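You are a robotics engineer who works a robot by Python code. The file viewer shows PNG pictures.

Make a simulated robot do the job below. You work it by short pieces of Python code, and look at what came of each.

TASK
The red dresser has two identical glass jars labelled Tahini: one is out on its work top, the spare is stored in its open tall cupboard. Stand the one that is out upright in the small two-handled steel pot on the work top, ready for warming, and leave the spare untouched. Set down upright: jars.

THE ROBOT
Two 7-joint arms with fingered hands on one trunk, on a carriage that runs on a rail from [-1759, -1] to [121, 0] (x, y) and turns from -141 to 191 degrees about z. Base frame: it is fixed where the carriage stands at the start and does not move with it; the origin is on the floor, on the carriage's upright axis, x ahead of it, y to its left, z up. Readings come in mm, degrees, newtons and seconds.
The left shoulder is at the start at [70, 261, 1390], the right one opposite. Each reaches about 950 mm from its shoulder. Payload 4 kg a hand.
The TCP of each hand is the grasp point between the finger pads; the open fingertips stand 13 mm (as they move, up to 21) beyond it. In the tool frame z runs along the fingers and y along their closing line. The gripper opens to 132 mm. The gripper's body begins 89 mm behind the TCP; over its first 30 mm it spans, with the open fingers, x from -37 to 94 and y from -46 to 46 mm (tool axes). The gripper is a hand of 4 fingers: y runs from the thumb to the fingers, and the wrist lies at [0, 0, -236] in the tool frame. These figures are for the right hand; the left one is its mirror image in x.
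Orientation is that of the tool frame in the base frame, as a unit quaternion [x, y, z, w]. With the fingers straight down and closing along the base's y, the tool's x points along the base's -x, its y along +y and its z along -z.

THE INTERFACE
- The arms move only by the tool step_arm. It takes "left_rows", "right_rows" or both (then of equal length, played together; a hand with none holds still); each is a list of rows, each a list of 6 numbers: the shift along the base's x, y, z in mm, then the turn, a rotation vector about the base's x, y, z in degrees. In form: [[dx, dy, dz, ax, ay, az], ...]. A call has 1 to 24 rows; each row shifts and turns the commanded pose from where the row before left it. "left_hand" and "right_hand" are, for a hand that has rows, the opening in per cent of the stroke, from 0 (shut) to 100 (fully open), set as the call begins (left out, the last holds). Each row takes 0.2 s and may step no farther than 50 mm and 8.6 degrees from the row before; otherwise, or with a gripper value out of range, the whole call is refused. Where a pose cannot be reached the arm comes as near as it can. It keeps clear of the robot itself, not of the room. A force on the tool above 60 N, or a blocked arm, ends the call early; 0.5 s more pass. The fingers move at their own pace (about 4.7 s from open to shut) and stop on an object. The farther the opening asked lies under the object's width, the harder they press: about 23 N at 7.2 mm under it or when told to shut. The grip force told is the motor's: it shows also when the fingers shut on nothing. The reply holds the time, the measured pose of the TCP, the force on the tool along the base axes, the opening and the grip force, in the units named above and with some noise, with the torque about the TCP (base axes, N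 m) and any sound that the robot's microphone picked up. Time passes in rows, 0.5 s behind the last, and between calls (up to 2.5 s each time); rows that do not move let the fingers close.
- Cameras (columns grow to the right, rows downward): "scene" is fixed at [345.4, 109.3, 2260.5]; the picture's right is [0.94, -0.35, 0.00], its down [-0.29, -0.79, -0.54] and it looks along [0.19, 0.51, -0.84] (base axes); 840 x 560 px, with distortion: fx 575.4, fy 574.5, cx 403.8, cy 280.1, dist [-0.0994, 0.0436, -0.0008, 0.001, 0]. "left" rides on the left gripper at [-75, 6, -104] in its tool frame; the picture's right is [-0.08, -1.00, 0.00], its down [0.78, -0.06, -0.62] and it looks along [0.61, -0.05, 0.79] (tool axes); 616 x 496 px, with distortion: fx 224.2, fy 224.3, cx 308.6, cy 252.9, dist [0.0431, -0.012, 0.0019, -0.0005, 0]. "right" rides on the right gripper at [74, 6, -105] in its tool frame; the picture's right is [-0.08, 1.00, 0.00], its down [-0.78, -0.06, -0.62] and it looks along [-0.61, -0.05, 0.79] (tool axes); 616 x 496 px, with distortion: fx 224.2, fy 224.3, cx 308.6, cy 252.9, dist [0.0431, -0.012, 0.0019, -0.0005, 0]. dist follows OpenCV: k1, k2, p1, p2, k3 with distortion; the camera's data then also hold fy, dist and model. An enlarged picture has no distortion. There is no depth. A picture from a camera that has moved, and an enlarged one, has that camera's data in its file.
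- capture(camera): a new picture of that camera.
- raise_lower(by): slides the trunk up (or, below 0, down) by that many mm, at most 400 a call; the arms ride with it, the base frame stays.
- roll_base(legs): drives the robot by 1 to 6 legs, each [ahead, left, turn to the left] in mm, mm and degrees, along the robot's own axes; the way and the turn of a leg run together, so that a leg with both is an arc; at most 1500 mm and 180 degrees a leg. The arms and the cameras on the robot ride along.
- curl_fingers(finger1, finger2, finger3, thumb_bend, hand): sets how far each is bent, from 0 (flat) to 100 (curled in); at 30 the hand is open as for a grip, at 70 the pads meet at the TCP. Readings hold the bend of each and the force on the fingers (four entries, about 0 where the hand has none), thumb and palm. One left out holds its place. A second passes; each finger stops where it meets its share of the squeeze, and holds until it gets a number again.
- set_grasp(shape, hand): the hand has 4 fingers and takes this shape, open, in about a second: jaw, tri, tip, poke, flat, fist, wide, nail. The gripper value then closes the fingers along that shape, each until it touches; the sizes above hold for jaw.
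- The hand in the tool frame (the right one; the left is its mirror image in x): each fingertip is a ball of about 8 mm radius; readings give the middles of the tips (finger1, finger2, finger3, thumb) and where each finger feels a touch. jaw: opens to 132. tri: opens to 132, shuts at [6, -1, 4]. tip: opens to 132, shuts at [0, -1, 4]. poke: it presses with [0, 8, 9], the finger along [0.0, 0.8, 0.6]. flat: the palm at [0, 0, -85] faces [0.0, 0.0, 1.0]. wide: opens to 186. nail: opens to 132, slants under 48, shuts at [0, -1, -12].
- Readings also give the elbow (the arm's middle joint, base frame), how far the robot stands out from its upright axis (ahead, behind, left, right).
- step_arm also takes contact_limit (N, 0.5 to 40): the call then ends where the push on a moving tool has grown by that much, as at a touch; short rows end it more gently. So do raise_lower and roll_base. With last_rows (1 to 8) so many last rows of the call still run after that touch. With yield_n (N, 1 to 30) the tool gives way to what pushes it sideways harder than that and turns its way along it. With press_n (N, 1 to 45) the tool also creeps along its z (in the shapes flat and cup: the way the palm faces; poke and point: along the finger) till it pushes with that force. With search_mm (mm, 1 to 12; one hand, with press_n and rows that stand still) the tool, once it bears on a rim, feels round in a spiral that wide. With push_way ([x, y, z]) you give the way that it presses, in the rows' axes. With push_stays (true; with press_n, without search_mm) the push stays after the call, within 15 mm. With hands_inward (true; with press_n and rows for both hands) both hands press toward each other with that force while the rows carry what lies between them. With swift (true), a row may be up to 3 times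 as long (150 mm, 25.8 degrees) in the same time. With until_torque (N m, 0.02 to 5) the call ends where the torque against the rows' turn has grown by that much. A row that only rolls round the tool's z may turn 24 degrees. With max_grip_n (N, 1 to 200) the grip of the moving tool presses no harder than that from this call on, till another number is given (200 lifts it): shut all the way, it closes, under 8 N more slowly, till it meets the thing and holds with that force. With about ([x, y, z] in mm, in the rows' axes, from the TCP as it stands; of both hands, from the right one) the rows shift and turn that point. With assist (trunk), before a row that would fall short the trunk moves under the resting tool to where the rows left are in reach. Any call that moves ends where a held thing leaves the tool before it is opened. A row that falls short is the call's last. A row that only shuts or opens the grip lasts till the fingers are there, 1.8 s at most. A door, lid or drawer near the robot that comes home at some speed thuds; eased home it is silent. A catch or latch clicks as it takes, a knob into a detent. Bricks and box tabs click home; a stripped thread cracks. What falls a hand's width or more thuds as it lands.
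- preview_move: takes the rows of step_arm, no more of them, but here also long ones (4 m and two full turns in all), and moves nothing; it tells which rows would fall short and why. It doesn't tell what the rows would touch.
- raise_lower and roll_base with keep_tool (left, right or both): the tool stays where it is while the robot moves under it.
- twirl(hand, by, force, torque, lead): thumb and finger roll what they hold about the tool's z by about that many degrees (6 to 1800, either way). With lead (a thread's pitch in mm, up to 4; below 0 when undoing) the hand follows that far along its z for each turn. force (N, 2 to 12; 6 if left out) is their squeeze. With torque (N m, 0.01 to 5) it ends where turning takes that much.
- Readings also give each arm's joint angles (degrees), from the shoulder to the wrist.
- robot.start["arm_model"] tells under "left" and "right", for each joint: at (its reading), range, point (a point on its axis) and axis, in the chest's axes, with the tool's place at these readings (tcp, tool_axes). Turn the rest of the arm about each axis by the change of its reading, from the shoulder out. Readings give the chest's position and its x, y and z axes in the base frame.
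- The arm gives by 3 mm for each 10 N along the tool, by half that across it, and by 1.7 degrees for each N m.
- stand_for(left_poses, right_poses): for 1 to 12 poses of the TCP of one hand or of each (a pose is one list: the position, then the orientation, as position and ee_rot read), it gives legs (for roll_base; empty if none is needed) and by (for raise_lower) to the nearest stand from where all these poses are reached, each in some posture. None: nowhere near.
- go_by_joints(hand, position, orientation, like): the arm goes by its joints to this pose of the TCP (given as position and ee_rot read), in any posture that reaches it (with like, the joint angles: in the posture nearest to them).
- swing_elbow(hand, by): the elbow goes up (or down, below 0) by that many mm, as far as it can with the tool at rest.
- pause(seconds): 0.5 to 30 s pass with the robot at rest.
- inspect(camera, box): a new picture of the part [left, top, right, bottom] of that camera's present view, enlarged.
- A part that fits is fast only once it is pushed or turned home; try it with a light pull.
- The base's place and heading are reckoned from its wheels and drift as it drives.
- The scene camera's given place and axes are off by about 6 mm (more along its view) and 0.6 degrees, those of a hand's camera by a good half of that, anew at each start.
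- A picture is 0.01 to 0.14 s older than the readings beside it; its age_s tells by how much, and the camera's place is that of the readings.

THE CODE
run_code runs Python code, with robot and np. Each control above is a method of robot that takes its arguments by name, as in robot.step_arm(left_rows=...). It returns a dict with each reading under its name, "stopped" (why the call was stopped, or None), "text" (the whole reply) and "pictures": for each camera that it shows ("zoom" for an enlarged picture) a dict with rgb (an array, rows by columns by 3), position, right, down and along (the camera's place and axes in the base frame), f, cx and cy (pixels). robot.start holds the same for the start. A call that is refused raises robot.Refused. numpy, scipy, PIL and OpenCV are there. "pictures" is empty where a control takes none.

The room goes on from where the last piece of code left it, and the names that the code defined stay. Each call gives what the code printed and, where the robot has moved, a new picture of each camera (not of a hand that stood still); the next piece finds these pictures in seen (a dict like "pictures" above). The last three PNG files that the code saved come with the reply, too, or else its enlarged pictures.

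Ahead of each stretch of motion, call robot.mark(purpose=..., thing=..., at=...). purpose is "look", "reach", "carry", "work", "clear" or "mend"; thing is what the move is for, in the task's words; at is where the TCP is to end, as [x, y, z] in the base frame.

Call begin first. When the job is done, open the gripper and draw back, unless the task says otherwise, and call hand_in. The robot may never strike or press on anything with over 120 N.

Request:
begin()

```text
The code runs in /workdir/runs/start0.
time_s: 0.0
left_position: [422.7, 452.7, 1091.5]
left_ee_rot: [0.0, 1.0, 0.0, 0.0]
left_ft_force: [0.0, 0.5, 1.9]
left_torque: [-0.03, 0.01, -0.02]
left_finger_gap: 131.6
left_grip_force: 0.1
left_shape: jaw
left_bend: [30.0, 30.0, 30.0, 30.0]
left_finger forces: [0.1, 0.0, 0.0, 0.0, 0.0, 0.0]
left_fingertips: [[-23.4, 73.9, 4.5], [0.2, 74.1, 4.1], [22.1, 74.3, 4.8], [0.7, -75.4, 3.7]]
left_joint angles: [22.9, 76.4, -23.3, 109.4, -101.8, 94.3, -65.6]
left_elbow: [133.8, 622.2, 1309.6]
right_position: [554.8, 70.2, 1178.1]
right_ee_rot: [0.0, 1.0, -0.001, -0.001]
right_ft_force: [-1.8, 0.5, 0.1]
right_torque: [0.01, 0.01, 0.01]
right_finger_gap: 132.3
right_grip_force: 0.0
right_shape: jaw
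right_bend: [30.0, 30.0, 30.0, 30.0]
right_finger forces: [0.0, 0.0, 0.0, 0.0, 0.0, 0.1]
right_fingertips: [[23.0, 74.2, 5.7], [0.3, 73.6, 4.7], [-22.9, 74.1, 4.7], [0.0, -75.6, 4.6]]
right_joint angles: [78.5, 1.5, -72.6, 91.2, 78.3, -107.0, -3.9]
right_elbow: [438.4, -242.9, 1324.2]
trunk travel left (down, up): [-867.0, 73.0]
robot x, y, heading: [0.5, 1.8, -0.4]
stands out: [594.0, 1969.0, 695.0, 327.0]
chest position: [0.1, 0.1, 1389.7]
chest axes: [[1.0, 0.0, 0.0], [0.0, 1.0, 0.0], [0.0, 0.0, 1.0]]
at 0 s; pictures: scene, right, left
```

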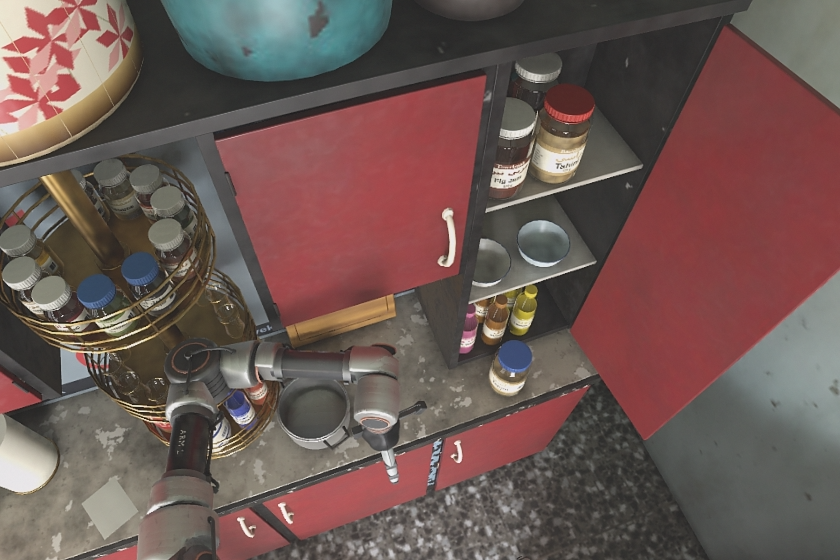

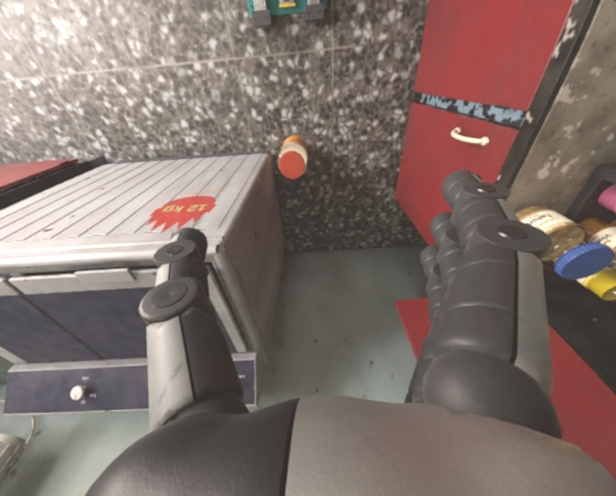

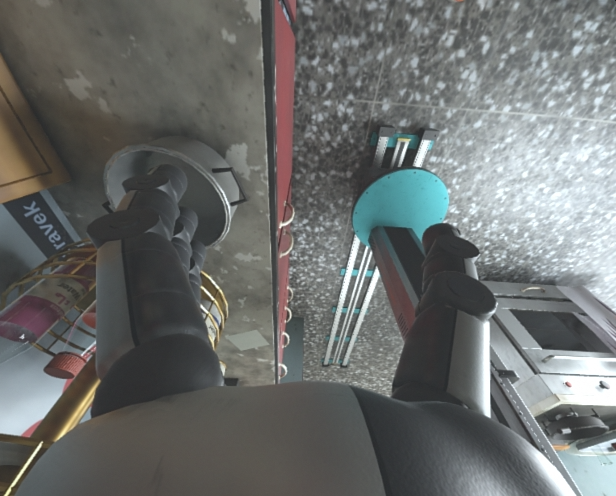

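```python
import numpy as np
from PIL import Image
print(robot.start.keys())
for k,v in robot.start['pictures'].items():
    print(k,{a:b for a,b in v.items() if a!='rgb'})
print(robot.start['arm_model'])
r=robot.inspect(camera='scene',box=[450,310,570,410]); z1=r['pictures']['zoom']
r=robot.inspect(camera='scene',box=[260,350,410,470]); z2=r['pictures']['zoom']
r=robot.inspect(camera='scene',box=[460,40,660,220]); z3=r['pictures']['zoom']
print({a:b for a,b in z1.items() if a!='rgb'}, z1['rgb'].shape)
```

```text
dict_keys(['stopped', 'text', 'time_s', 'left_position', 'left_ee_rot', 'left_ft_force', 'left_torque', 'left_finger_gap', 'left_grip_force', 'left_shape', 'left_bend', 'left_finger forces', 'left_fingertips', 'left_joint angles', 'left_elbow', 'right_position', 'right_ee_rot', 'right_ft_force', 'right_torque', 'right_finger_gap', 'right_grip_force', 'right_shape', 'right_bend', 'right_finger forces', 'right_fingertips', 'right_joint angles', 'right_elbow', 'trunk travel left (down, up)', 'robot x, y, heading', 'stands out', 'chest position', 'chest axes', 'pictures', 'arm_model'])
scene {'position': array([ 345.4,  109.3, 2260.5]), 'right': array([ 0.9369, -0.3495,  0.    ]), 'down': array([-0.2931, -0.7859, -0.5444]), 'along': array([ 0.1903,  0.5101, -0.8388]), 'f': 575.4, 'cx': 403.8, 'cy': 280.1, 'fy': 574.5, 'dist': array([-0.0994,  0.0436, -0.0008,  0.001 ,  0.    ]), 'model': 'radial', 'age_s': 0.047}
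right {'position': array([ 481.2,   76.7, 1282.9]), 'right': array([ 7.850e-02,  9.969e-01, -4.000e-04]), 'down': array([ 0.7851, -0.0615,  0.6163]), 'along': array([ 0.6143, -0.0487, -0.7876]), 'f': 224.2, 'cx': 308.6, 'cy': 252.9, 'fy': 224.3, 'dist': array([ 0.0431, -0.012 ,  0.0019, -0.0005,  0.    ]), 'model': 'radial', 'age_s': 0.041}
left {'position': array([ 497.9,  458.7, 1195.3]), 'right': array([ 7.650e-02, -9.971e-01, -3.000e-04]), 'down': array([-0.7859, -0.0604,  0.6154]), 'along': array([-0.6136, -0.0468, -0.7883]), 'f': 224.2, 'cx': 308.6, 'cy': 252.9, 'fy': 224.3, 'dist': array([ 0.0431, -0.012 ,  0.0019, -0.0005,  0.    ]), 'model': 'radial', 'age_s': 0.045}
{'left': {'at': [22.86, 76.37, -23.3, 109.42, -101.78, 94.26, -65.63], 'range': [[-66.0, 170.0], [-23.0, 147.0], [-147.0, 147.0], [2.0, 144.0], [-164.0, 164.0], [-115.0, 115.0], [-172.0, 172.0]], 'point': [[70.0, 187.9, 0.0], [70.0, 261.0, 0.0], [80.2, 369.6, -24.3], [135.3, 620.2, -80.8], [244.4, 604.5, -79.3], [421.9, 453.1, -62.5], [421.9, 453.1, -117.5]], 'axis': [[0.0, -1.0, 0.0], [0.9214, 0.0, 0.3885], [-0.0915, -0.9718, 0.2171], [-0.0178, -0.2164, -0.9761], [-0.9086, 0.411, -0.0746], [0.4122, 0.9111, -0.0004], [-0.0001, 0.0004, 1.0]], 'slides': [False, False, False, False, False, False, False], 'tcp': [421.9, 453.0, -298.9], 'tool_axes': [[-1.0, -0.0004, -0.0001], [-0.0004, 1.0, -0.0004], [0.0001, -0.0004, -1.0]]}, 'right': {'at': [78.49, 1.49, -72.6, 91.15, 78.32, -106.98, -3.86], 'range': [[-66.0, 170.0], [-23.0, 147.0], [-147.0, 147.0], [2.0, 144.0], [-164.0, 164.0], [-115.0, 115.0], [-172.0, 172.0]], 'point': [[70.0, -188.0, 0.0], [70.0, -261.1, 0.0], [179.5, -264.0, -22.3], [437.6, -240.9, -65.3], [475.1, -140.2, -40.5], [554.2, 69.8, 25.1], [554.2, 69.8, -29.9]], 'axis': [[0.0, -1.0, 0.0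], [-0.1996, 0.0, -0.9799], [0.9795, -0.0261, -0.1995], [0.1828, -0.299, 0.9366], [0.0644, 0.9542, 0.292], [0.9977, -0.0673, -0.0001], [-0.0001, 0.0001, -1.0]], 'slides': [False, False, False, False, False, False, False], 'tcp': [554.2, 69.9, -211.3], 'tool_axes': [[-1.0, 0.0, 0.0001], [0.0, 1.0, 0.0001], [-0.0001, 0.0001, -1.0]]}}
{'position': array([ 345.4,  109.3, 2260.5]), 'right': array([ 0.9369, -0.3495,  0.    ]), 'down': array([-0.2931, -0.7859, -0.5444]), 'along': array([ 0.1903,  0.5101, -0.8388]), 'f': 3186.8, 'cx': -173.9, 'cy': -166.1, 'age_s': 0.047} (564, 840, 3)
at 0 s; pictures: 002_zoom.png, 003_zoom.png, 004_zoom.png
```

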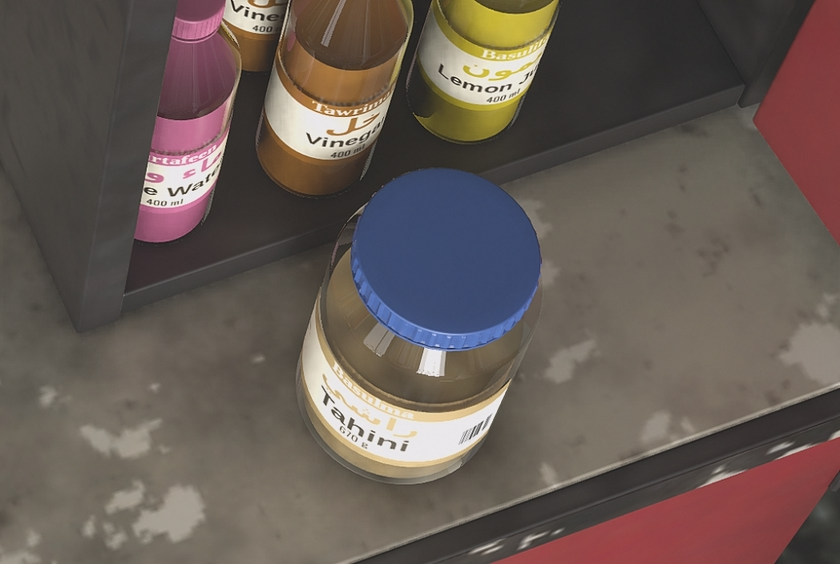

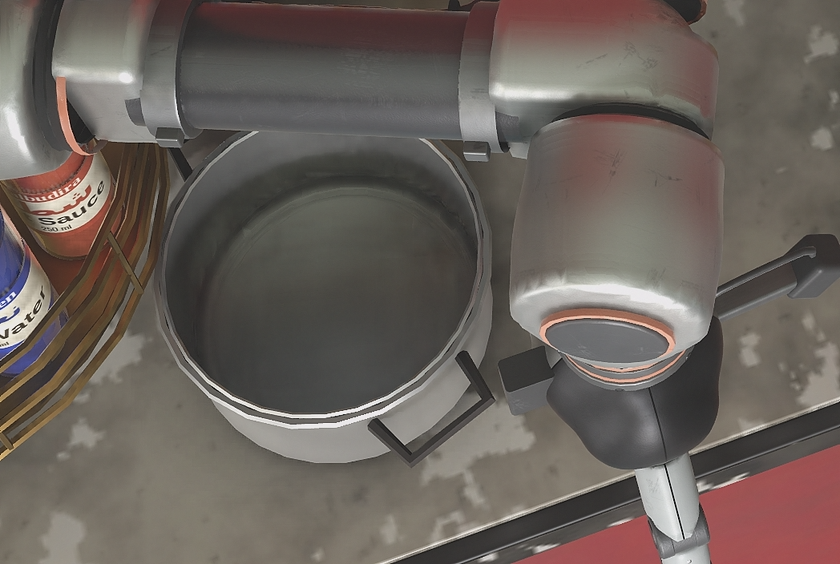

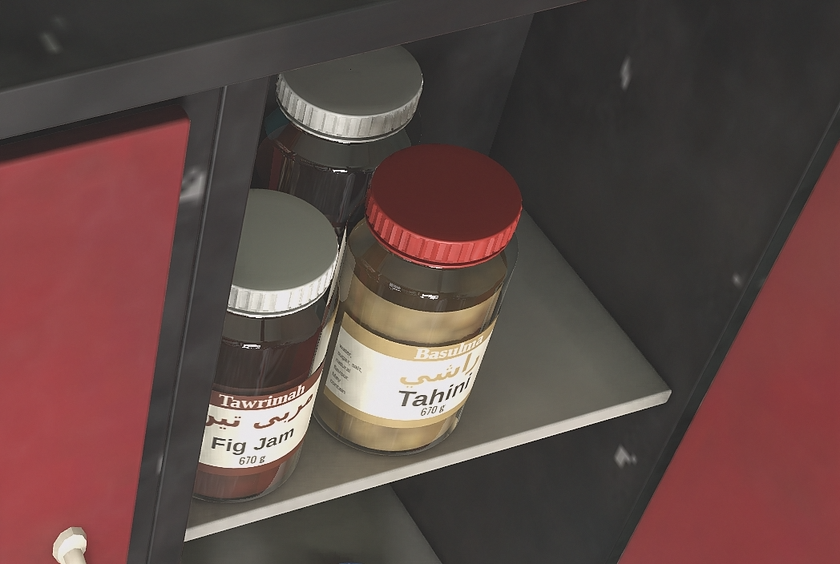

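```python
r=robot.inspect(camera='right',box=[490,180,616,310]); zr=r['pictures']['zoom']
r=robot.inspect(camera='left',box=[80,110,280,270]); zl=r['pictures']['zoom']
for z in (zr,zl,z2): print({a:b for a,b in z.items() if a!='rgb'}, z['rgb'].shape)
```

```text
{'position': array([ 481.2,   76.7, 1282.9]), 'right': array([ 7.850e-02,  9.969e-01, -4.000e-04]), 'down': array([ 0.7851, -0.0615,  0.6163]), 'along': array([ 0.6143, -0.0487, -0.7876]), 'f': 884.1, 'cx': -600.5, 'cy': 281.8, 'age_s': 0.041} (500, 616, 3)
{'position': array([ 497.9,  458.7, 1195.3]), 'right': array([ 7.650e-02, -9.971e-01, -3.000e-04]), 'down': array([-0.7859, -0.0604,  0.6154]), 'along': array([-0.6136, -0.0468, -0.7883]), 'f': 709.4, 'cx': 702.8, 'cy': 446.5, 'age_s': 0.045} (500, 616, 3)
{'position': array([ 345.4,  109.3, 2260.5]), 'right': array([ 0.9369, -0.3495,  0.    ]), 'down': array([-0.2931, -0.7859, -0.5444]), 'along': array([ 0.1903,  0.5101, -0.8388]), 'f': 2628.5, 'cx': 740.4, 'cy': -320.5, 'age_s': 0.047} (564, 840, 3)
at 0 s; pictures: 005_zoom.png, 006_zoom.png
```

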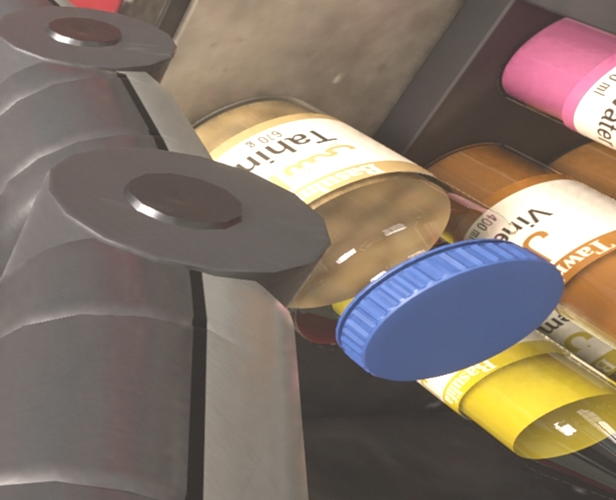

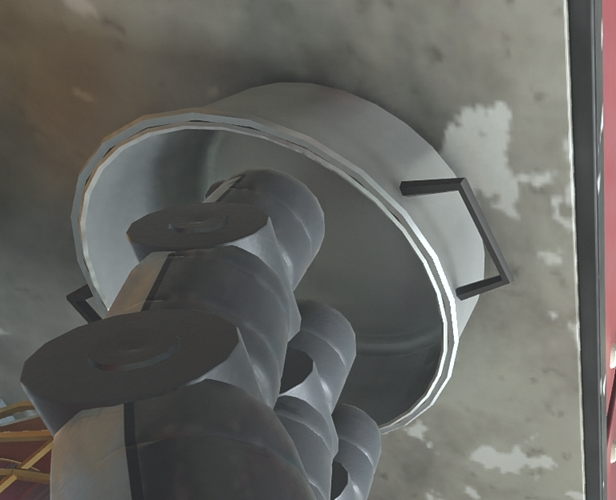

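```python
import cv2
from scipy.optimize import least_squares
from scipy.spatial.transform import Rotation as R
def ray(c,u,v):
    if 'dist' in c:
        K=np.array([[c['f'],0,c['cx']],[0,c.get('fy',c['f']),c['cy']],[0,0,1.]])
        p=cv2.undistortPointsIter(np.array([[[u,v]]],float),K,np.array(c['dist']),None,None,(3,100,1e-9))[0,0]
    else: p=[(u-c['cx'])/c['f'],(v-c['cy'])/c['f']]
    d=p[0]*c['right']+p[1]*c['down']+c['along']
    return np.array(c['position'],float),d/np.linalg.norm(d)
def proj(c,P):
    P=np.atleast_2d(P)-c['position']
    q=np.stack([P@c['right'],P@c['down'],P@c['along']],1)
    K=np.array([[c['f'],0,c['cx']],[0,c.get('fy',c['f']),c['cy']],[0,0,1.]])
    return cv2.projectPoints(q.astype(float),np.zeros(3),np.zeros(3),K,np.array(c.get('dist',np.zeros(5)),float))[0][:,0]
def tri(*rs):
    A=np.zeros((3,3));b=np.zeros(3)
    for o,d in rs:
        M=np.eye(3)-np.outer(d,d);A+=M;b+=M@o
    P=np.linalg.solve(A,b)
    return P,[np.linalg.norm(np.cross(P-o,d)) for o,d in rs]
def onz(c,u,v,z):
    o,d=ray(c,u,v);return o+d*(z-o[2])/d[2]
print('lid',tri(ray(z1,447,250),ray(zr,463,321)))
print('handle corner A',tri(ray(z2,493,401),ray(zl,465,181)))
print('handle corner B',tri(ray(z2,411,463),ray(zl,511,280)))
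print('handle root A',tri(ray(z2,462,355),ray(zl,403,187)))
print('handle root B',tri(ray(z2,373,423),ray(zl,459,293)))
```

```text
lid (array([830.25734576, 607.28371854, 930.47498098]), [np.float64(4.542548288702675), np.float64(4.542548288702688)])
handle corner A (array([376.89831024, 572.8281578 , 841.37796311]), [np.float64(6.130957453879964), np.float64(6.130957453880237)])
handle corner B (array([325.79561253, 555.18913266, 842.30435284]), [np.float64(6.664178979921447), np.float64(6.664178979921522)])
handle root A (array([367.85701985, 608.52732111, 827.9877755 ]), [np.float64(5.648094909171086), np.float64(5.648094909171225)])
handle root B (array([311.59152499, 587.09070386, 832.04339431]), [np.float64(6.244416102536451), np.float64(6.244416102536373)])
at 0 s; pictures: none, as the robot has not moved
```

```python
S=robot.start['pictures']['scene'];L=robot.start['pictures']['left'];RR=robot.start['pictures']['right']
def save(img,name,sc=1):
    im=Image.fromarray(img)
    if sc!=1: im=im.resize((int(im.width*sc),int(im.height*sc)),Image.LANCZOS)
    im.save(name)
def fitcirc(c,pts,z):
    P=np.array([onz(c,u,v,z) for u,v in pts])[:,:2]
    f=lambda p: np.linalg.norm(P-p[:2],axis=1)-p[2]
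    s=least_squares(f,[*P.mean(0),50]);return s.x.round(1),np.abs(s.fun).max().round(1)
pot_s=[(157,265),(160,305),(178,350),(210,390),(260,416),(320,426),(420,392),(465,338),(486,282),(491,235),(475,190),(443,143),(240,133),(185,185),(165,228)]
pot_l=[(71,215),(80,172),(104,137),(143,116),(195,108),(255,116),(320,146),(385,193),(435,250),(457,310),(455,360),(436,403),(405,425),(82,265)]
for z in (820,830,840,850,860,870):
    print(z,fitcirc(z2,pot_s,z),fitcirc(zl,pot_l,z))
lid_s=[(352,248),(362,210),(395,178),(445,168),(495,181),(530,218),(541,260),(530,298),(495,327),(450,334),(400,320),(364,287)]
lid_r=[(362,345),(380,315),(420,287),(470,266),(520,259),(555,268),(564,290),(545,322),(500,354),(450,375),(405,381),(372,370)]
for z in (910,920,930,940,950):
    print(z,fitcirc(z1,lid_s,z),fitcirc(zr,lid_r,z))
r=robot.inspect(camera='scene',box=[240,260,640,540]); z4=r['pictures']['zoom']
r=robot.inspect(camera='left',box=[0,0,330,280]); zl2=r['pictures']['zoom']
r=robot.inspect(camera='right',box=[380,0,616,230]); zr2=r['pictures']['zoom']
```

```text
820 (array([311.4, 698.2,  95.1]), np.float64(2.2)) (array([292.7, 691.3, 103.5]), np.float64(1.7))
830 (array([311.6, 694.1,  94.5]), np.float64(2.2)) (array([298.2, 685.1, 100.7]), np.float64(1.6))
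840 (array([311.8, 690. ,  93.8]), np.float64(2.2)) (array([303.7, 678.9,  98. ]), np.float64(1.6))
850 (array([312.1, 685.9,  93.1]), np.float64(2.1)) (array([309.1, 672.7,  95.2]), np.float64(1.5))
860 (array([312.3, 681.9,  92.5]), np.float64(2.1)) (array([314.6, 666.6,  92.5]), np.float64(1.5))
870 (array([312.5, 677.8,  91.8]), np.float64(2.1)) (array([320.1, 660.4,  89.7]), np.float64(1.4))
910 (array([842. , 613.2,  43.4]), np.float64(1.1)) (array([847. , 638. ,  45.9]), np.float64(2.7))
920 (array([838.3, 609.4,  43.1]), np.float64(1.1)) (array([837.2, 623. ,  44.7]), np.float64(2.6))
930 (array([834.6, 605.7,  42.8]), np.float64(1.1)) (array([827.4, 607.9,  43.4]), np.float64(2.5))
940 (array([830.9, 602. ,  42.4]), np.float64(1.1)) (array([817.6, 592.8,  42.2]), np.float64(2.5))
950 (array([827.3, 598.2,  42.1]), np.float64(1.1)) (array([807.8, 577.8,  41. ]), np.float64(2.4))
at 0 s; pictures: 007_zoom.png, 008_zoom.png, 009_zoom.png
```

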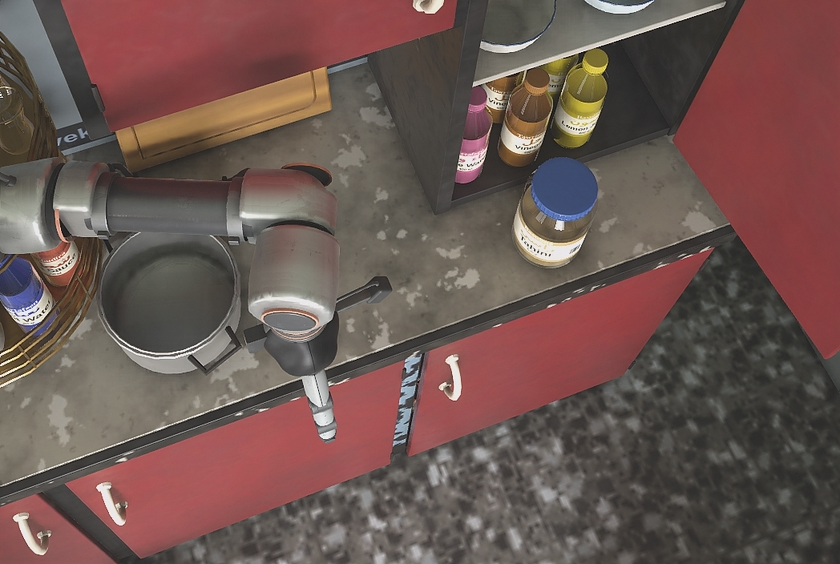

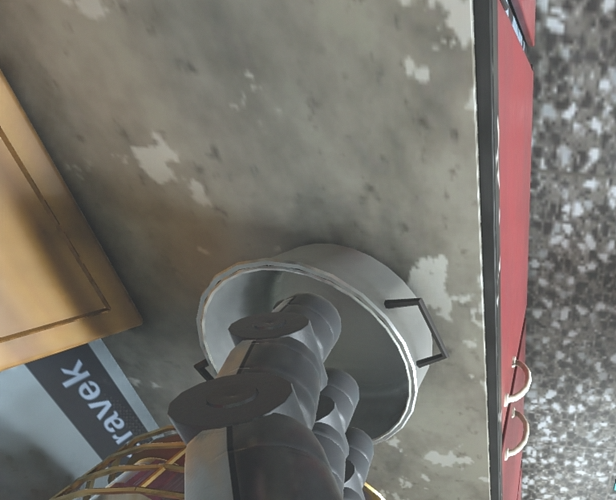

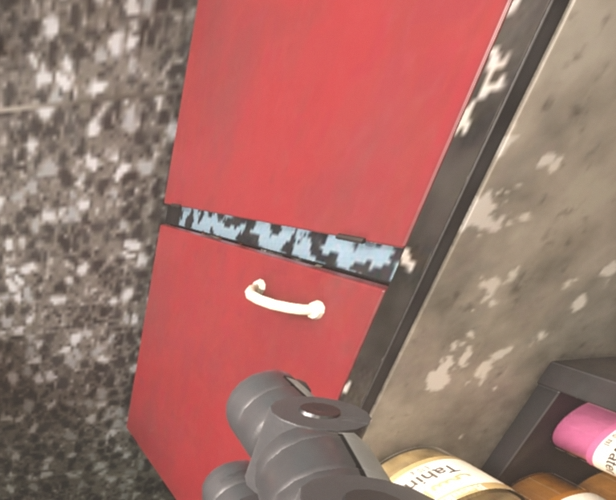

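```python
print('cupb corner',tri(ray(z1,78,331),ray(zr2,553,362)))
print('board corner',tri(ray(z4,130,171),ray(zl2,142,324)))
print('stain',tri(ray(z4,348,155),ray(zl2,155,158)))
print('stain pot',tri(ray(z2,470,450),ray(zl,485,140)))
print('handle top',tri(ray(z4,452,360),ray(zr2,315,309)))
print('handle bot',tri(ray(z4,445,387),ray(zr2,258,286)))
print('door corner',tri(ray(z4,628,375),ray(zr2,128,426)))
# ortho views
def ortho(c,z,x0=0,x1=1100,y0=400,y1=1000,s=1.0):
    X,Y=np.meshgrid(np.arange(x0,x1,1/s),np.arange(y1,y0,-1/s))
    P=np.stack([X.ravel(),Y.ravel(),np.full(X.size,z)],1)
    Q=P-c['position'];a=Q@c['along']
    x=Q@c['right']/a;y=Q@c['down']/a
    r2=x*x+y*y
    if 'dist' in c:
        k1,k2,p1,p2,_=c['dist'];f=1+k1*r2+k2*r2*r2
        x,y=x*f+2*p1*x*y+p2*(r2+2*x*x),y*f+p1*(r2+2*y*y)+2*p2*x*y
    u=(x*c['f']+c['cx']);v=(y*c.get('fy',c['f'])+c['cy'])
    u[(a<=0)|(r2>3.2)]=-1
    return cv2.remap(c['rgb'],u.reshape(X.shape).astype('f'),v.reshape(X.shape).astype('f'),cv2.INTER_CUBIC)
save(np.vstack([ortho(c,760) for c in (z4,L,RR)]),'o.png',0.9)
```

```text
cupb corner (array([694.34464339, 692.28057971, 765.89907719]), [np.float64(4.79802246194626), np.float64(4.798022461946376)])
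board corner (array([298.97797651, 917.78195488, 747.94762022]), [np.float64(6.466280058770452), np.float64(6.466280058770429)])
stain (array([ 521.33929507,  652.88541454, 1023.86628267]), [np.float64(61.73477981554219), np.float64(61.73477981554224)])
stain pot (array([358.54341776, 596.14093621, 705.43401711]), [np.float64(4.684362369924894), np.float64(4.684362369924917)])
handle top (array([660.93563172, 525.36763466, 624.93760483]), [np.float64(4.730913792537519), np.float64(4.730913792537646)])
handle bot (array([659.74014627, 524.42646643, 488.99154485]), [np.float64(5.303144321444408), np.float64(5.303144321444719)])
door corner (array([1084.90742943,  533.30178639,   33.42900546]), [np.float64(13.953187259572418), np.float64(13.953187259572156)])
at 0 s; pictures: o.png
```

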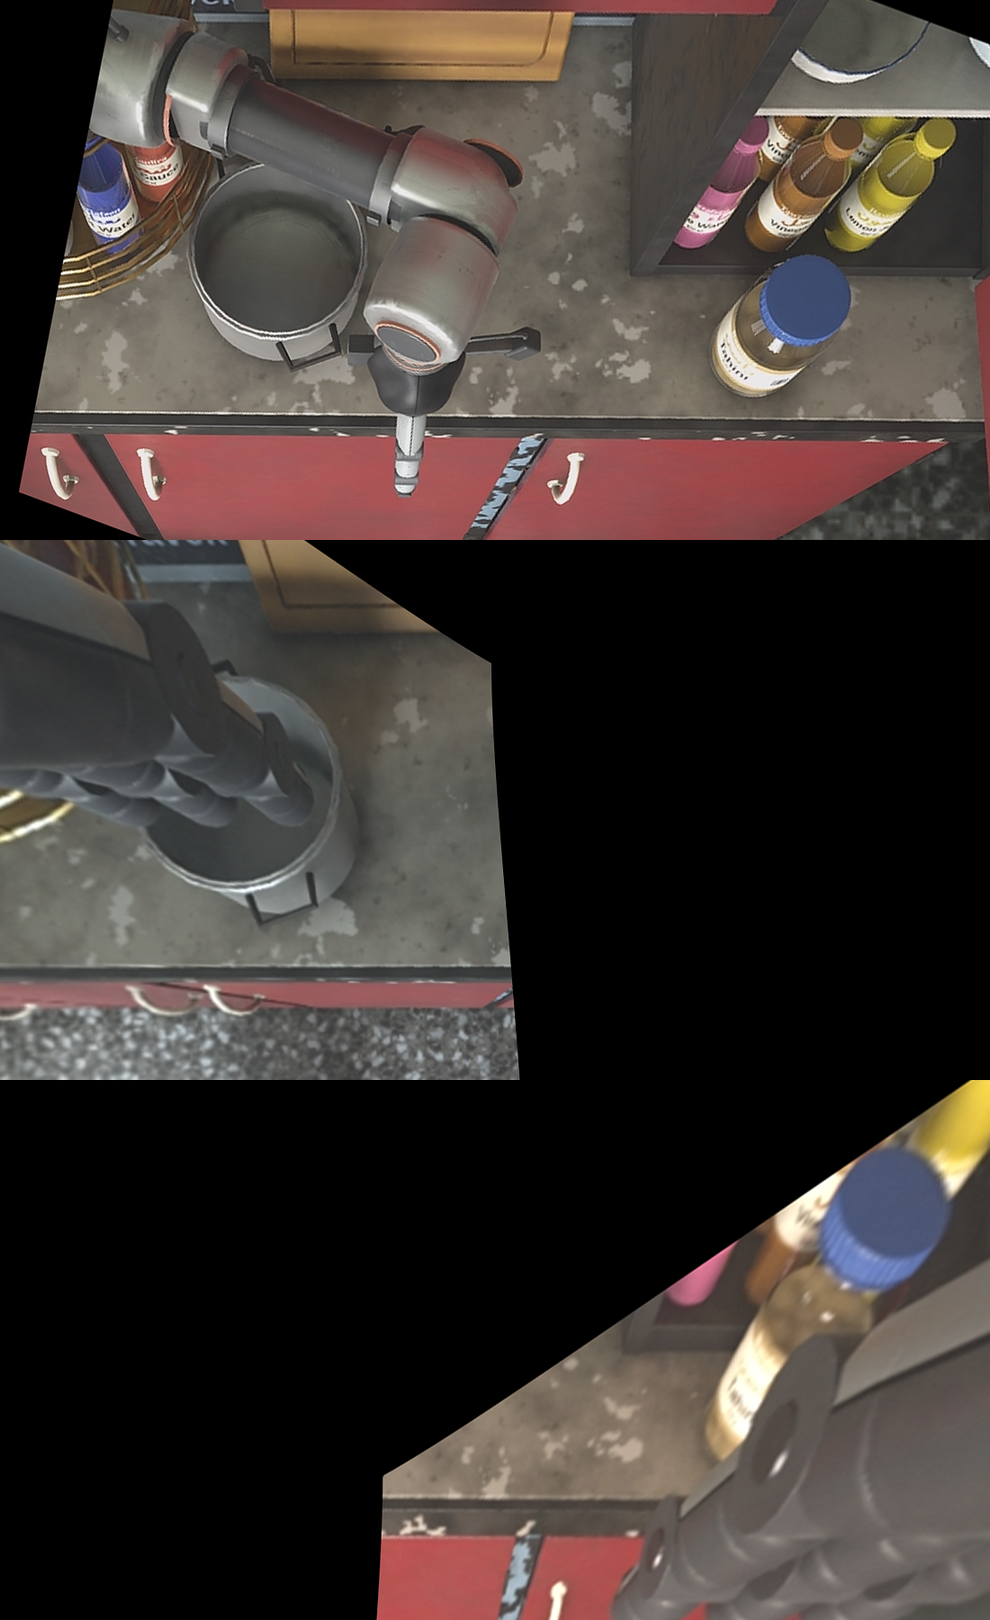

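```python
def op(u,v): return np.array([u/0.9,1000-(v%540)/0.9,760.])
cams={'S':S,'L':L,'R':RR}
r=robot.inspect(camera='left',box=[60,0,330,400]); zl3=r['pictures']['zoom']
def patch(c,P,h=30,z=760):
    return cv2.GaussianBlur(cv2.cvtColor(ortho(c,z,P[0]-h,P[0]+h-0.01,P[1]-h+0.01,P[1]+h,2.0),cv2.COLOR_RGB2GRAY),(0,0),2).astype('f')
def match(c1,c2,P,h=22):
    a=patch(c1,P,h);b=patch(c2,P,h+25)
    m=cv2.matchTemplate(b,a,cv2.TM_CCOEFF_NORMED);_,mx,_,l=cv2.minMaxLoc(m)
    return P+np.array([l[0]/2-25,-(l[1]/2-25),0]),mx
obs=[]
for nm,uv,oth in [('A',(115,358),'L'),('A2',(140,297),'L'),('A3',(228,392),'L'),('C',(500,388),'LR'),('D',(630,368),'R'),('E',(560,370),'R'),('F',(615,335),'R'),('G',(578,285),'R'),('H',(456,402),'LR')]:
    P=op(*uv)
    o=[('S',ray(z4,*proj(z4,P)[0]))]
    for k in oth:
        c={'L':zl3,'R':zr2}[k]
        Q,m=match(z4,c,P);print(nm,k,P.round(0),(Q-P).round(1),round(m,2))
        if m>0.7:o.append((k,ray(c,*proj(c,Q)[0])))
    if len(o)>1:obs.append((True,P,o))
```

```text
A L [128. 602. 760.] [  8.  -16.5   0. ] 0.99
A2 L [156. 670. 760.] [  6.  -17.5   0. ] 0.41
A3 L [253. 564. 760.] [  5.5 -13.5   0. ] 0.9
C L [556. 569. 760.] [-25.  25.   0.] 0.6
C R [556. 569. 760.] [-8.5  0.5  0. ] 0.99
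D R [700. 591. 760.] [-8.5  1.5  0. ] 0.99
E R [622. 589. 760.] [-8.5  1.   0. ] 0.99
F R [683. 628. 760.] [-9.  2.  0.] 0.99
G R [642. 683. 760.] [-8.5  1.   0. ] 0.85
H L [507. 553. 760.] [  3. -11.   0.] 0.71
H R [507. 553. 760.] [-7.5 -0.5  0. ] 0.73
at 0 s; pictures: 010_zoom.png
```

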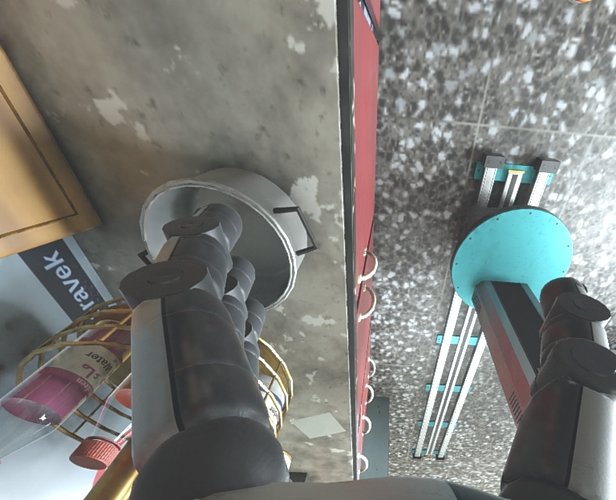

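```python
obs2=list(obs)
def add(flat,*o):
    obs2.append((flat,tri(*[r for k,r in o])[0],list(o)))
add(False,('S',ray(z1,447,250)),('R',ray(zr,463,321)))
add(False,('S',ray(z2,493,401)),('L',ray(zl,465,181)))
add(False,('S',ray(z2,411,463)),('L',ray(zl,511,280)))
add(False,('S',ray(z2,462,355)),('L',ray(zl,403,187)))
add(False,('S',ray(z2,373,423)),('L',ray(zl,459,293)))
add(True,('S',ray(z1,78,331)),('R',ray(zr2,553,362)))
add(True,('S',ray(z4,130,171)),('L',ray(zl2,142,324)))
def ba(obs,keys,sig):
    n=len(keys)
    def f(p):
        res=[]
        for i,k in enumerate(keys):
            res+=list(p[6*i:6*i+3]/sig[k][0])+list(p[6*i+3:6*i+6]/sig[k][1])
        zt=p[6*n]
        for j,(flat,_,o) in enumerate(obs):
            P=p[6*n+1+3*j:6*n+4+3*j]
            if flat:res.append((P[2]-zt)/0.5)
            for k,(oo,d) in o:
                i=keys.index(k)
                d2=R.from_rotvec(p[6*i+3:6*i+6],degrees=True).apply(d)
                res+=list(np.cross(P-oo-p[6*i:6*i+3],d2)/1.0)
        return res
    p0=np.r_[np.zeros(6*n),762,np.concatenate([o[1] for o in obs])]
    return least_squares(f,p0,loss='soft_l1',f_scale=2)
keys=['S','L','R'];sig={'S':(5,0.4),'L':(2.2,0.22),'R':(2.2,0.22)}
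s=ba(obs2,keys,sig);p=s.x
print(p[:18].reshape(3,6).round(2),p[18],s.cost);print(p[19:].reshape(-1,3).round(1))
def corr(c,k):
    i=keys.index(k);Rm=R.from_rotvec(p[6*i+3:6*i+6],degrees=True);c=dict(c)
    c['position']=c['position']+p[6*i:6*i+3]
    for a in('right','down','along'):c[a]=Rm.apply(c[a])
    return c
for z in (845,850,855,860,865): print(z,fitcirc(corr(z2,'S'),pot_s,z),fitcirc(corr(zl,'L'),pot_l,z))
for z in (925,930,935,940): print(z,fitcirc(corr(z1,'S'),lid_s,z),fitcirc(corr(zr,'R'),lid_r,z))
ZT=p[18]
print('jar base',fitcirc(corr(z1,'S'),[(296,385),(302,420),(325,455),(360,477),(400,485),(440,477),(475,455)],ZT+3))
print('pot base',fitcirc(corr(z2,'S'),[(228,421),(270,452),(317,464),(370,458),(470,380),(490,330)],ZT+3),fitcirc(corr(zl,'L'),[(235,92),(275,83),(315,84),(360,96),(405,122),(445,163),(483,260),(475,310)],ZT+3))
Sc=corr(S,'S')
def ony(c,u,v,y):
    o,d=ray(c,u,v);return (o+d*(y-o[1])/d[1]).round()
print('edge',onz(Sc,250,500,ZT),onz(Sc,595,375,ZT))
print('tall cupb',onz(Sc,449,368,ZT),onz(Sc,572,329,ZT))
for n,uv in dict(topL=(497,65),shelf1=(485,213),shelf1r=(641,168),shelf2=(470,301),shelf2r=(595,262),dTL=(216,139),dTR=(485,75),dBR=(459,274),dBL=(284,326),crown=(0,173),crown2=(700,0)).items():
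    print(n,ony(Sc,*uv,690),ony(Sc,*uv,672))
print('open door',onz(Sc,572,329,ZT+15),onz(Sc,645,439,ZT+15))
```

```text
[[ 0.58 -1.52 -3.08 -0.26 -0.1   0.68]
 [-2.52  1.97  1.56  0.01  0.33 -0.14]
 [ 2.36 -1.6  -0.92 -0.29 -0.16 -0.2 ]] 759.8226003783558 10.674924374721378
[[126.7 589.8 759.7]
 [251.9 554.  759.8]
 [552.5 561.9 759.8]
 [696.3 585.4 759.8]
 [618.8 582.4 759.8]
 [679.2 621.9 759.8]
 [638.2 676.4 759.8]
 [504.5 545.3 759.9]
 [830.4 602.9 928.5]
 [373.9 568.8 844.3]
 [322.8 551.5 843.9]
 [365.4 602.7 835.2]
 [309.1 582.4 836.1]
 [695.9 688.7 760. ]
 [296.7 904.3 759.9]]
845 (array([308.3, 677.4,  93. ]), np.float64(2.0)) (array([301. , 679.9,  97.3]), np.float64(1.5))
850 (array([308.5, 675.4,  92.7]), np.float64(2.0)) (array([303.8, 676.8,  96. ]), np.float64(1.4))
855 (array([308.6, 673.3,  92.4]), np.float64(2.0)) (array([306.5, 673.7,  94.6]), np.float64(1.4))
860 (array([308.7, 671.3,  92. ]), np.float64(2.0)) (array([309.3, 670.5,  93.2]), np.float64(1.4))
865 (array([308.9, 669.3,  91.7]), np.float64(2.0)) (array([312.1, 667.4,  91.8]), np.float64(1.4))
925 (array([831.8, 604.2,  42.8]), np.float64(1.2)) (array([834.9, 606.8,  43.6]), np.float64(2.5))
930 (array([830. , 602.3,  42.6]), np.float64(1.1)) (array([830. , 599.4,  43. ]), np.float64(2.4))
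935 (array([828.2, 600.5,  42.4]), np.float64(1.1)) (array([825.1, 591.9,  42.4]), np.float64(2.4))
940 (array([826.4, 598.6,  42.3]), np.float64(1.1)) (array([820.1, 584.5,  41.8]), np.float64(2.4))
jar base (array([831.4, 602.6,  49.2]), np.float64(0.8))
pot base (array([307. , 674.7,  87.2]), np.float64(0.7)) (array([303.8, 677.4,  90.1]), np.float64(1.0))
edge [ 86.92428368 521.73715355 759.82260038] [1078.35352313  529.79720268  759.82260038]
tall cupb [696.92317303 692.15993766 759.82260038] [1087.34809753  683.63285376  759.82260038]
topL [ 692.  690. 1767.] [ 681.  672. 1782.]
shelf1 [ 716.  690. 1440.] [ 705.  672. 1465.]
shelf1r [1054.  690. 1444.] [1032.  672. 1469.]
shelf2 [ 721.  690. 1121.] [ 709.  672. 1156.]
shelf2r [1053.  690. 1118.] [1031.  672. 1153.]
dTL [ 306.  690. 1755.] [ 307.  672. 1770.]
dTR [ 675.  690. 1755.] [ 665.  672. 1770.]
dBR [ 681.  690. 1254.] [ 671.  672. 1285.]
dBL [ 308.  690. 1259.] [ 309.  672. 1289.]
crown [  58.  690. 1786.] [  67.  672. 1801.]
crown2 [1011.  690. 1806.] [ 991.  672. 1820.]
open door [1079.92248652  677.86505753  774.82260038] [1106.16364519  315.73836721  774.82260038]
at 0 s; pictures: none, as the robot has not moved
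```

```python
r=robot.inspect(camera='scene',box=[0,130,420,560]); z5=r['pictures']['zoom']
r=robot.inspect(camera='left',box=[0,200,300,496]); zl4=r['pictures']['zoom']
def Rt(az,pitch,flip):
    # tool z: heading az (deg from +x), pitch below horizontal; y horizontal
    a,pp=np.radians([az,pitch]);z=np.array([np.cos(a)*np.cos(pp),np.sin(a)*np.cos(pp),-np.sin(pp)])
    y=np.array([-np.sin(a),np.cos(a),0])*flip
    return R.from_matrix(np.stack([np.cross(y,z),y,z],1))
for az in (20,45,70,90):
  for pit in (35,50):
    q=Rt(az,pit,1).as_quat()
    print(az,pit,robot.stand_for(left_poses=[[830,602,872,*q],[308,673,876,*q],[308,673,1000,*q]])['text'])
print(robot.preview_move(left_rows=[[200,50,-50,0,-30,20]]))
```

```text
20 35 legs: [[118.0, 0.0, 0.0]]
by: -200.0
20 50 legs: [[118.0, 0.0, 0.0]]
by: -300.0
45 35 legs: [[118.0, 0.0, 0.0]]
by: -200.0
45 50 legs: [[118.0, 0.0, 0.0]]
by: -300.0
70 35 legs: [[118.0, 0.0, 0.0], [0.0, 0.0, -15.0]]
by: -200.0
70 50 legs: [[118.0, 0.0, 0.0], [0.0, 0.0, -15.0]]
by: -300.0
90 35 legs: [[118.0, 0.0, 0.0], [0.0, 0.0, -30.0]]
by: -300.0
90 50 legs: [[118.0, 0.0, 0.0], [0.0, 0.0, -30.0]]
by: -300.0
{'stopped': None, 'text': 'every row is in reach\nleft fingertips at the last pose, as now bent (base frame): [[619.0, 581.0, 1041.0], [600.0, 573.0, 1030.0], [582.0, 566.0, 1019.0], [649.0, 432.0, 1044.0]]', 'every row is in reach': '', 'left fingertips at the last pose, as now bent (base frame)': [[619.0, 581.0, 1041.0], [600.0, 573.0, 1030.0], [582.0, 566.0, 1019.0], [649.0, 432.0, 1044.0]], 'pictures': {}}
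at 0 s; pictures: scene, 011_zoom.png, 012_zoom.png
```

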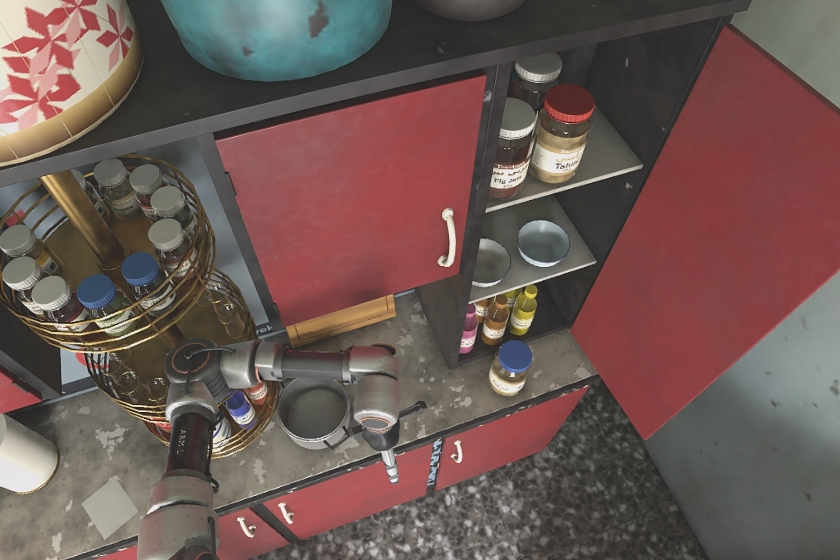

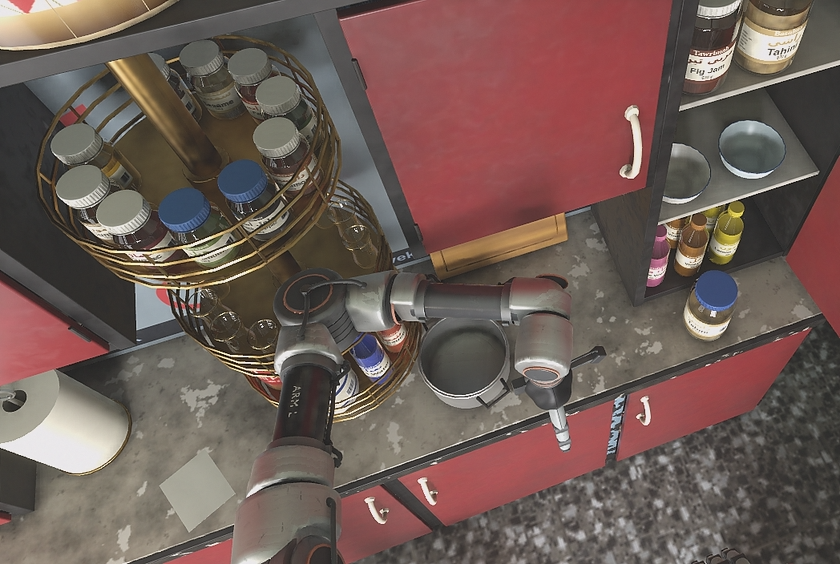

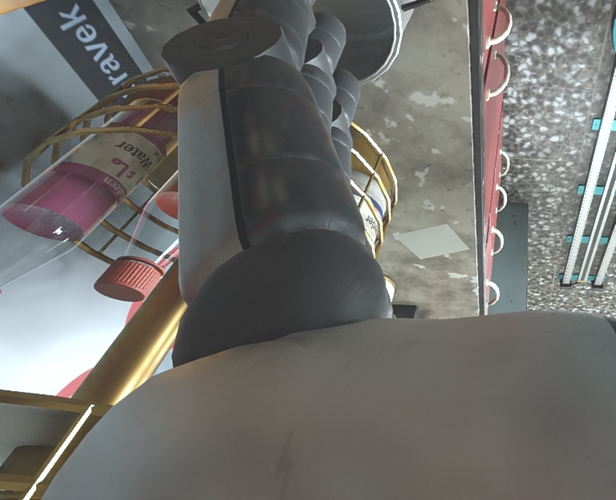

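```python
def circ(c,r,z,n=90):
    t=np.linspace(0,2*np.pi,n);return np.stack([c[0]+r*np.cos(t),c[1]+r*np.sin(t),np.full(n,z)],1)
def draw(c,curves,sc=1):
    im=cv2.resize(c['rgb'],None,fx=sc,fy=sc,interpolation=cv2.INTER_CUBIC).copy()
    for P,col in curves:
        for u,v in (proj(c,P)+0.5)*sc-0.5:
            if abs(u)<1e4 and abs(v)<1e4: cv2.circle(im,(int(round(u)),int(round(v))),1,col,-1)
    return im
J=(830.5,602.5)
save(draw(corr(z1,'S'),[(circ(J,49.5,763),(0,255,0)),(circ(J,49.5,872),(255,0,0)),(circ(J,49.5,892),(255,255,0)),(circ(J,42.7,929),(0,255,0)),(circ(J,42.7,912),(0,255,255))]),'a.png')
z3c=corr(z3,'S')
sp=[(367,195),(378,167),(410,147),(445,144),(490,156),(520,190),(520,215),(495,240),(450,248),(400,235),(375,215)]
for z in (1590,1600,1610,1620):print(z,fitcirc(z3c,sp,z), fitcirc(z3c,[(315,415),(335,442),(375,456),(415,453),(448,437)],z-167))
c=fitcirc(z3c,sp,1605)[0]
save(draw(z3c,[(circ(c,49.5,763+676),(0,255,0)),(circ(c,49.5,872+676),(255,0,0)),(circ(c,49.5,892+676),(255,255,0)),(circ(c,42.7,929+676),(0,255,0)),(circ(c,42.7,912+676),(0,255,255))],2)[200:1000,500:1200],'b.png')
z5c=corr(z5,'S')
for z in (1450,1500,1550,1600):print('top tier',z,fitcirc(z5c,[(38,150),(50,200),(90,240),(160,262),(250,240),(315,180),(330,130),(300,70),(240,35)],z))
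for z in (800,830,860):print('bot tier',z,fitcirc(z5c,[(335,408),(380,388),(410,350),(420,320),(260,388),(275,400)],z))
AM=robot.start['arm_model']['left']
def fk(q,chest=np.array([0,0,1389.7])):
    Rm=np.eye(3);t=np.zeros(3);pts=[]
    for i in range(7):
        a=np.array(AM['axis'][i]);pt=np.array(AM['point'][i])
        pts.append(Rm@pt+t+chest)
        Ri=R.from_rotvec(a/np.linalg.norm(a)*np.radians(q[i]-AM['at'][i])).as_matrix()
        t=t+Rm@(pt-Ri@pt);Rm=Rm@Ri
    return Rm@np.array(AM['tcp'])+t+chest,R.from_matrix(Rm@np.array(AM['tool_axes']).T),np.array(pts)
lo,hi=np.array(AM['range']).T
def ik(P,Q,q0,chest):
    def f(q):
        pp,rr,_=fk(q,chest)
        return np.r_[pp-P,(rr*Q.inv()).as_rotvec(degrees=True)*5,(q-q0)*0.02]
    s=least_squares(f,np.clip(q0,lo+1,hi-1),bounds=(lo,hi));return s.x,np.abs(s.fun[:6]).max()
from scipy.spatial.transform import Slerp
def sim(way,q,n=6):
    for (P0,Q0,c0),(P1,Q1,c1) in zip(way[:-1],way[1:]):
        sl=Slerp([0,1],R.concatenate([Q0,Q1]))
        for t in np.linspace(0,1,n+1)[1:]:
            ch=np.array(c0)*(1-t)+np.array(c1)*t
            q,e=ik(np.array(P0)*(1-t)+np.array(P1)*t,sl(t),q,ch)
        pts=fk(q,ch)[2];print(np.round(P1),q.round(),round(e,1),'elb',pts[3].round(),'wr',pts[5].round())
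    return q
q0=np.array(AM['at']);P0=np.array(robot.start['left_position']);Q0=R.from_quat(robot.start['left_ee_rot'])
c0=[0,0,1390]
for c1 in ([0,0,1140],[118,0,1240]):
    Qg=Rt(30,45,1);d=Qg.apply([0,0,1]);G=np.array([830,602,872])-11*d;Qp=Rt(80,45,1)
    pre=G-110*d
    print(c1)
    sim([(P0,Q0,c0),(pre+np.array(c0)-c1,Qg,c0),(pre,Qg,c1),(G,Qg,c1),(G+[-60,-20,120],Qg,c1),([308,665,1000],Qp,c1),([308,665,880],Qp,c1)],q0)
```

```text
1590 (array([897.1, 769.1,  45. ]), np.float64(2.2)) (array([896.3, 766.4,  47.9]), np.float64(1.6))
1600 (array([888.9, 759.2,  44.3]), np.float64(2.2)) (array([889.8, 758.5,  47.3]), np.float64(1.6))
1610 (array([880.6, 749.3,  43.6]), np.float64(2.2)) (array([883.2, 750.6,  46.7]), np.float64(1.6))
1620 (array([872.4, 739.4,  42.9]), np.float64(2.1)) (array([876.6, 742.7,  46.1]), np.float64(1.6))
top tier 1450 (array([ 42.7, 869.9, 196. ]), np.float64(14.7))
top tier 1500 (array([ 61.4, 822.7, 183.8]), np.float64(13.7))
top tier 1550 (array([ 80.2, 775.5, 171.7]), np.float64(12.8))
top tier 1600 (array([ 99. , 728.3, 159.6]), np.float64(11.9))
bot tier 800 (array([ 55.2, 857.8, 188.6]), np.float64(2.0))
bot tier 830 (array([ 61.2, 842.3, 184.7]), np.float64(1.9))
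bot tier 860 (array([ 67.2, 826.9, 180.8]), np.float64(1.9))
[0, 0, 1140]
[ 756.  559. 1208.] [  56.   49.  -27.   74. -148.   77.  -58.] 0.0 elb [ 297.  534. 1273.] wr [ 611.  476. 1375.]
[756. 559. 958.] [  56.   49.  -27.   74. -148.   77.  -58.] 0.0 elb [ 297.  534. 1023.] wr [ 611.  476. 1125.]
[823. 598. 880.] [  62.   39.  -27.   44. -152.   58.  -69.] 0.0 elb [ 345.  485. 1023.] wr [ 679.  515. 1047.]
[ 763.  578. 1000.] [  62.   49.  -26.   69. -147.   79.  -63.] 0.0 elb [ 309.  532. 1045.] wr [ 619.  495. 1167.]
[ 308  665 1000] [  44.  118.  -47.  127. -118.   86.   12.] 0.0 elb [ -22.  600. 1267.] wr [ 279.  500. 1167.]
[308 665 880] [  38.  109.  -59.  127. -134.   81.   26.] 0.0 elb [  24.  622. 1225.] wr [ 279.  500. 1047.]
[118, 0, 1240]
[ 638.  559. 1108.] [  28.   64.  -21.   97. -145.   71.  -42.] 0.0 elb [ 180.  590. 1249.] wr [ 493.  476. 1275.]
[756. 559. 958.] [  28.   64.  -21.   97. -145.   71.  -42.] 0.0 elb [ 298.  590. 1099.] wr [ 611.  476. 1125.]
[823. 598. 880.] [  35.   53.  -24.   73. -149.   57.  -53.] 0.0 elb [ 346.  549. 1061.] wr [ 679.  515. 1047.]
[ 763.  578. 1000.] [  33.   65.  -20.   95. -141.   73.  -47.] 0.0 elb [ 303.  594. 1115.] wr [ 619.  495. 1167.]
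[ 308  665 1000] [  28.  130.  -67.  140. -139.   63.   39.] 0.0 elb [  95.  564. 1439.] wr [ 279.  500. 1167.]
[308 665 880] [  26.  110.  -79.  133. -157.   71.   51.] 0.0 elb [ 150.  621. 1332.] wr [ 279.  500. 1047.]
at 0 s; pictures: a.png, b.png
```

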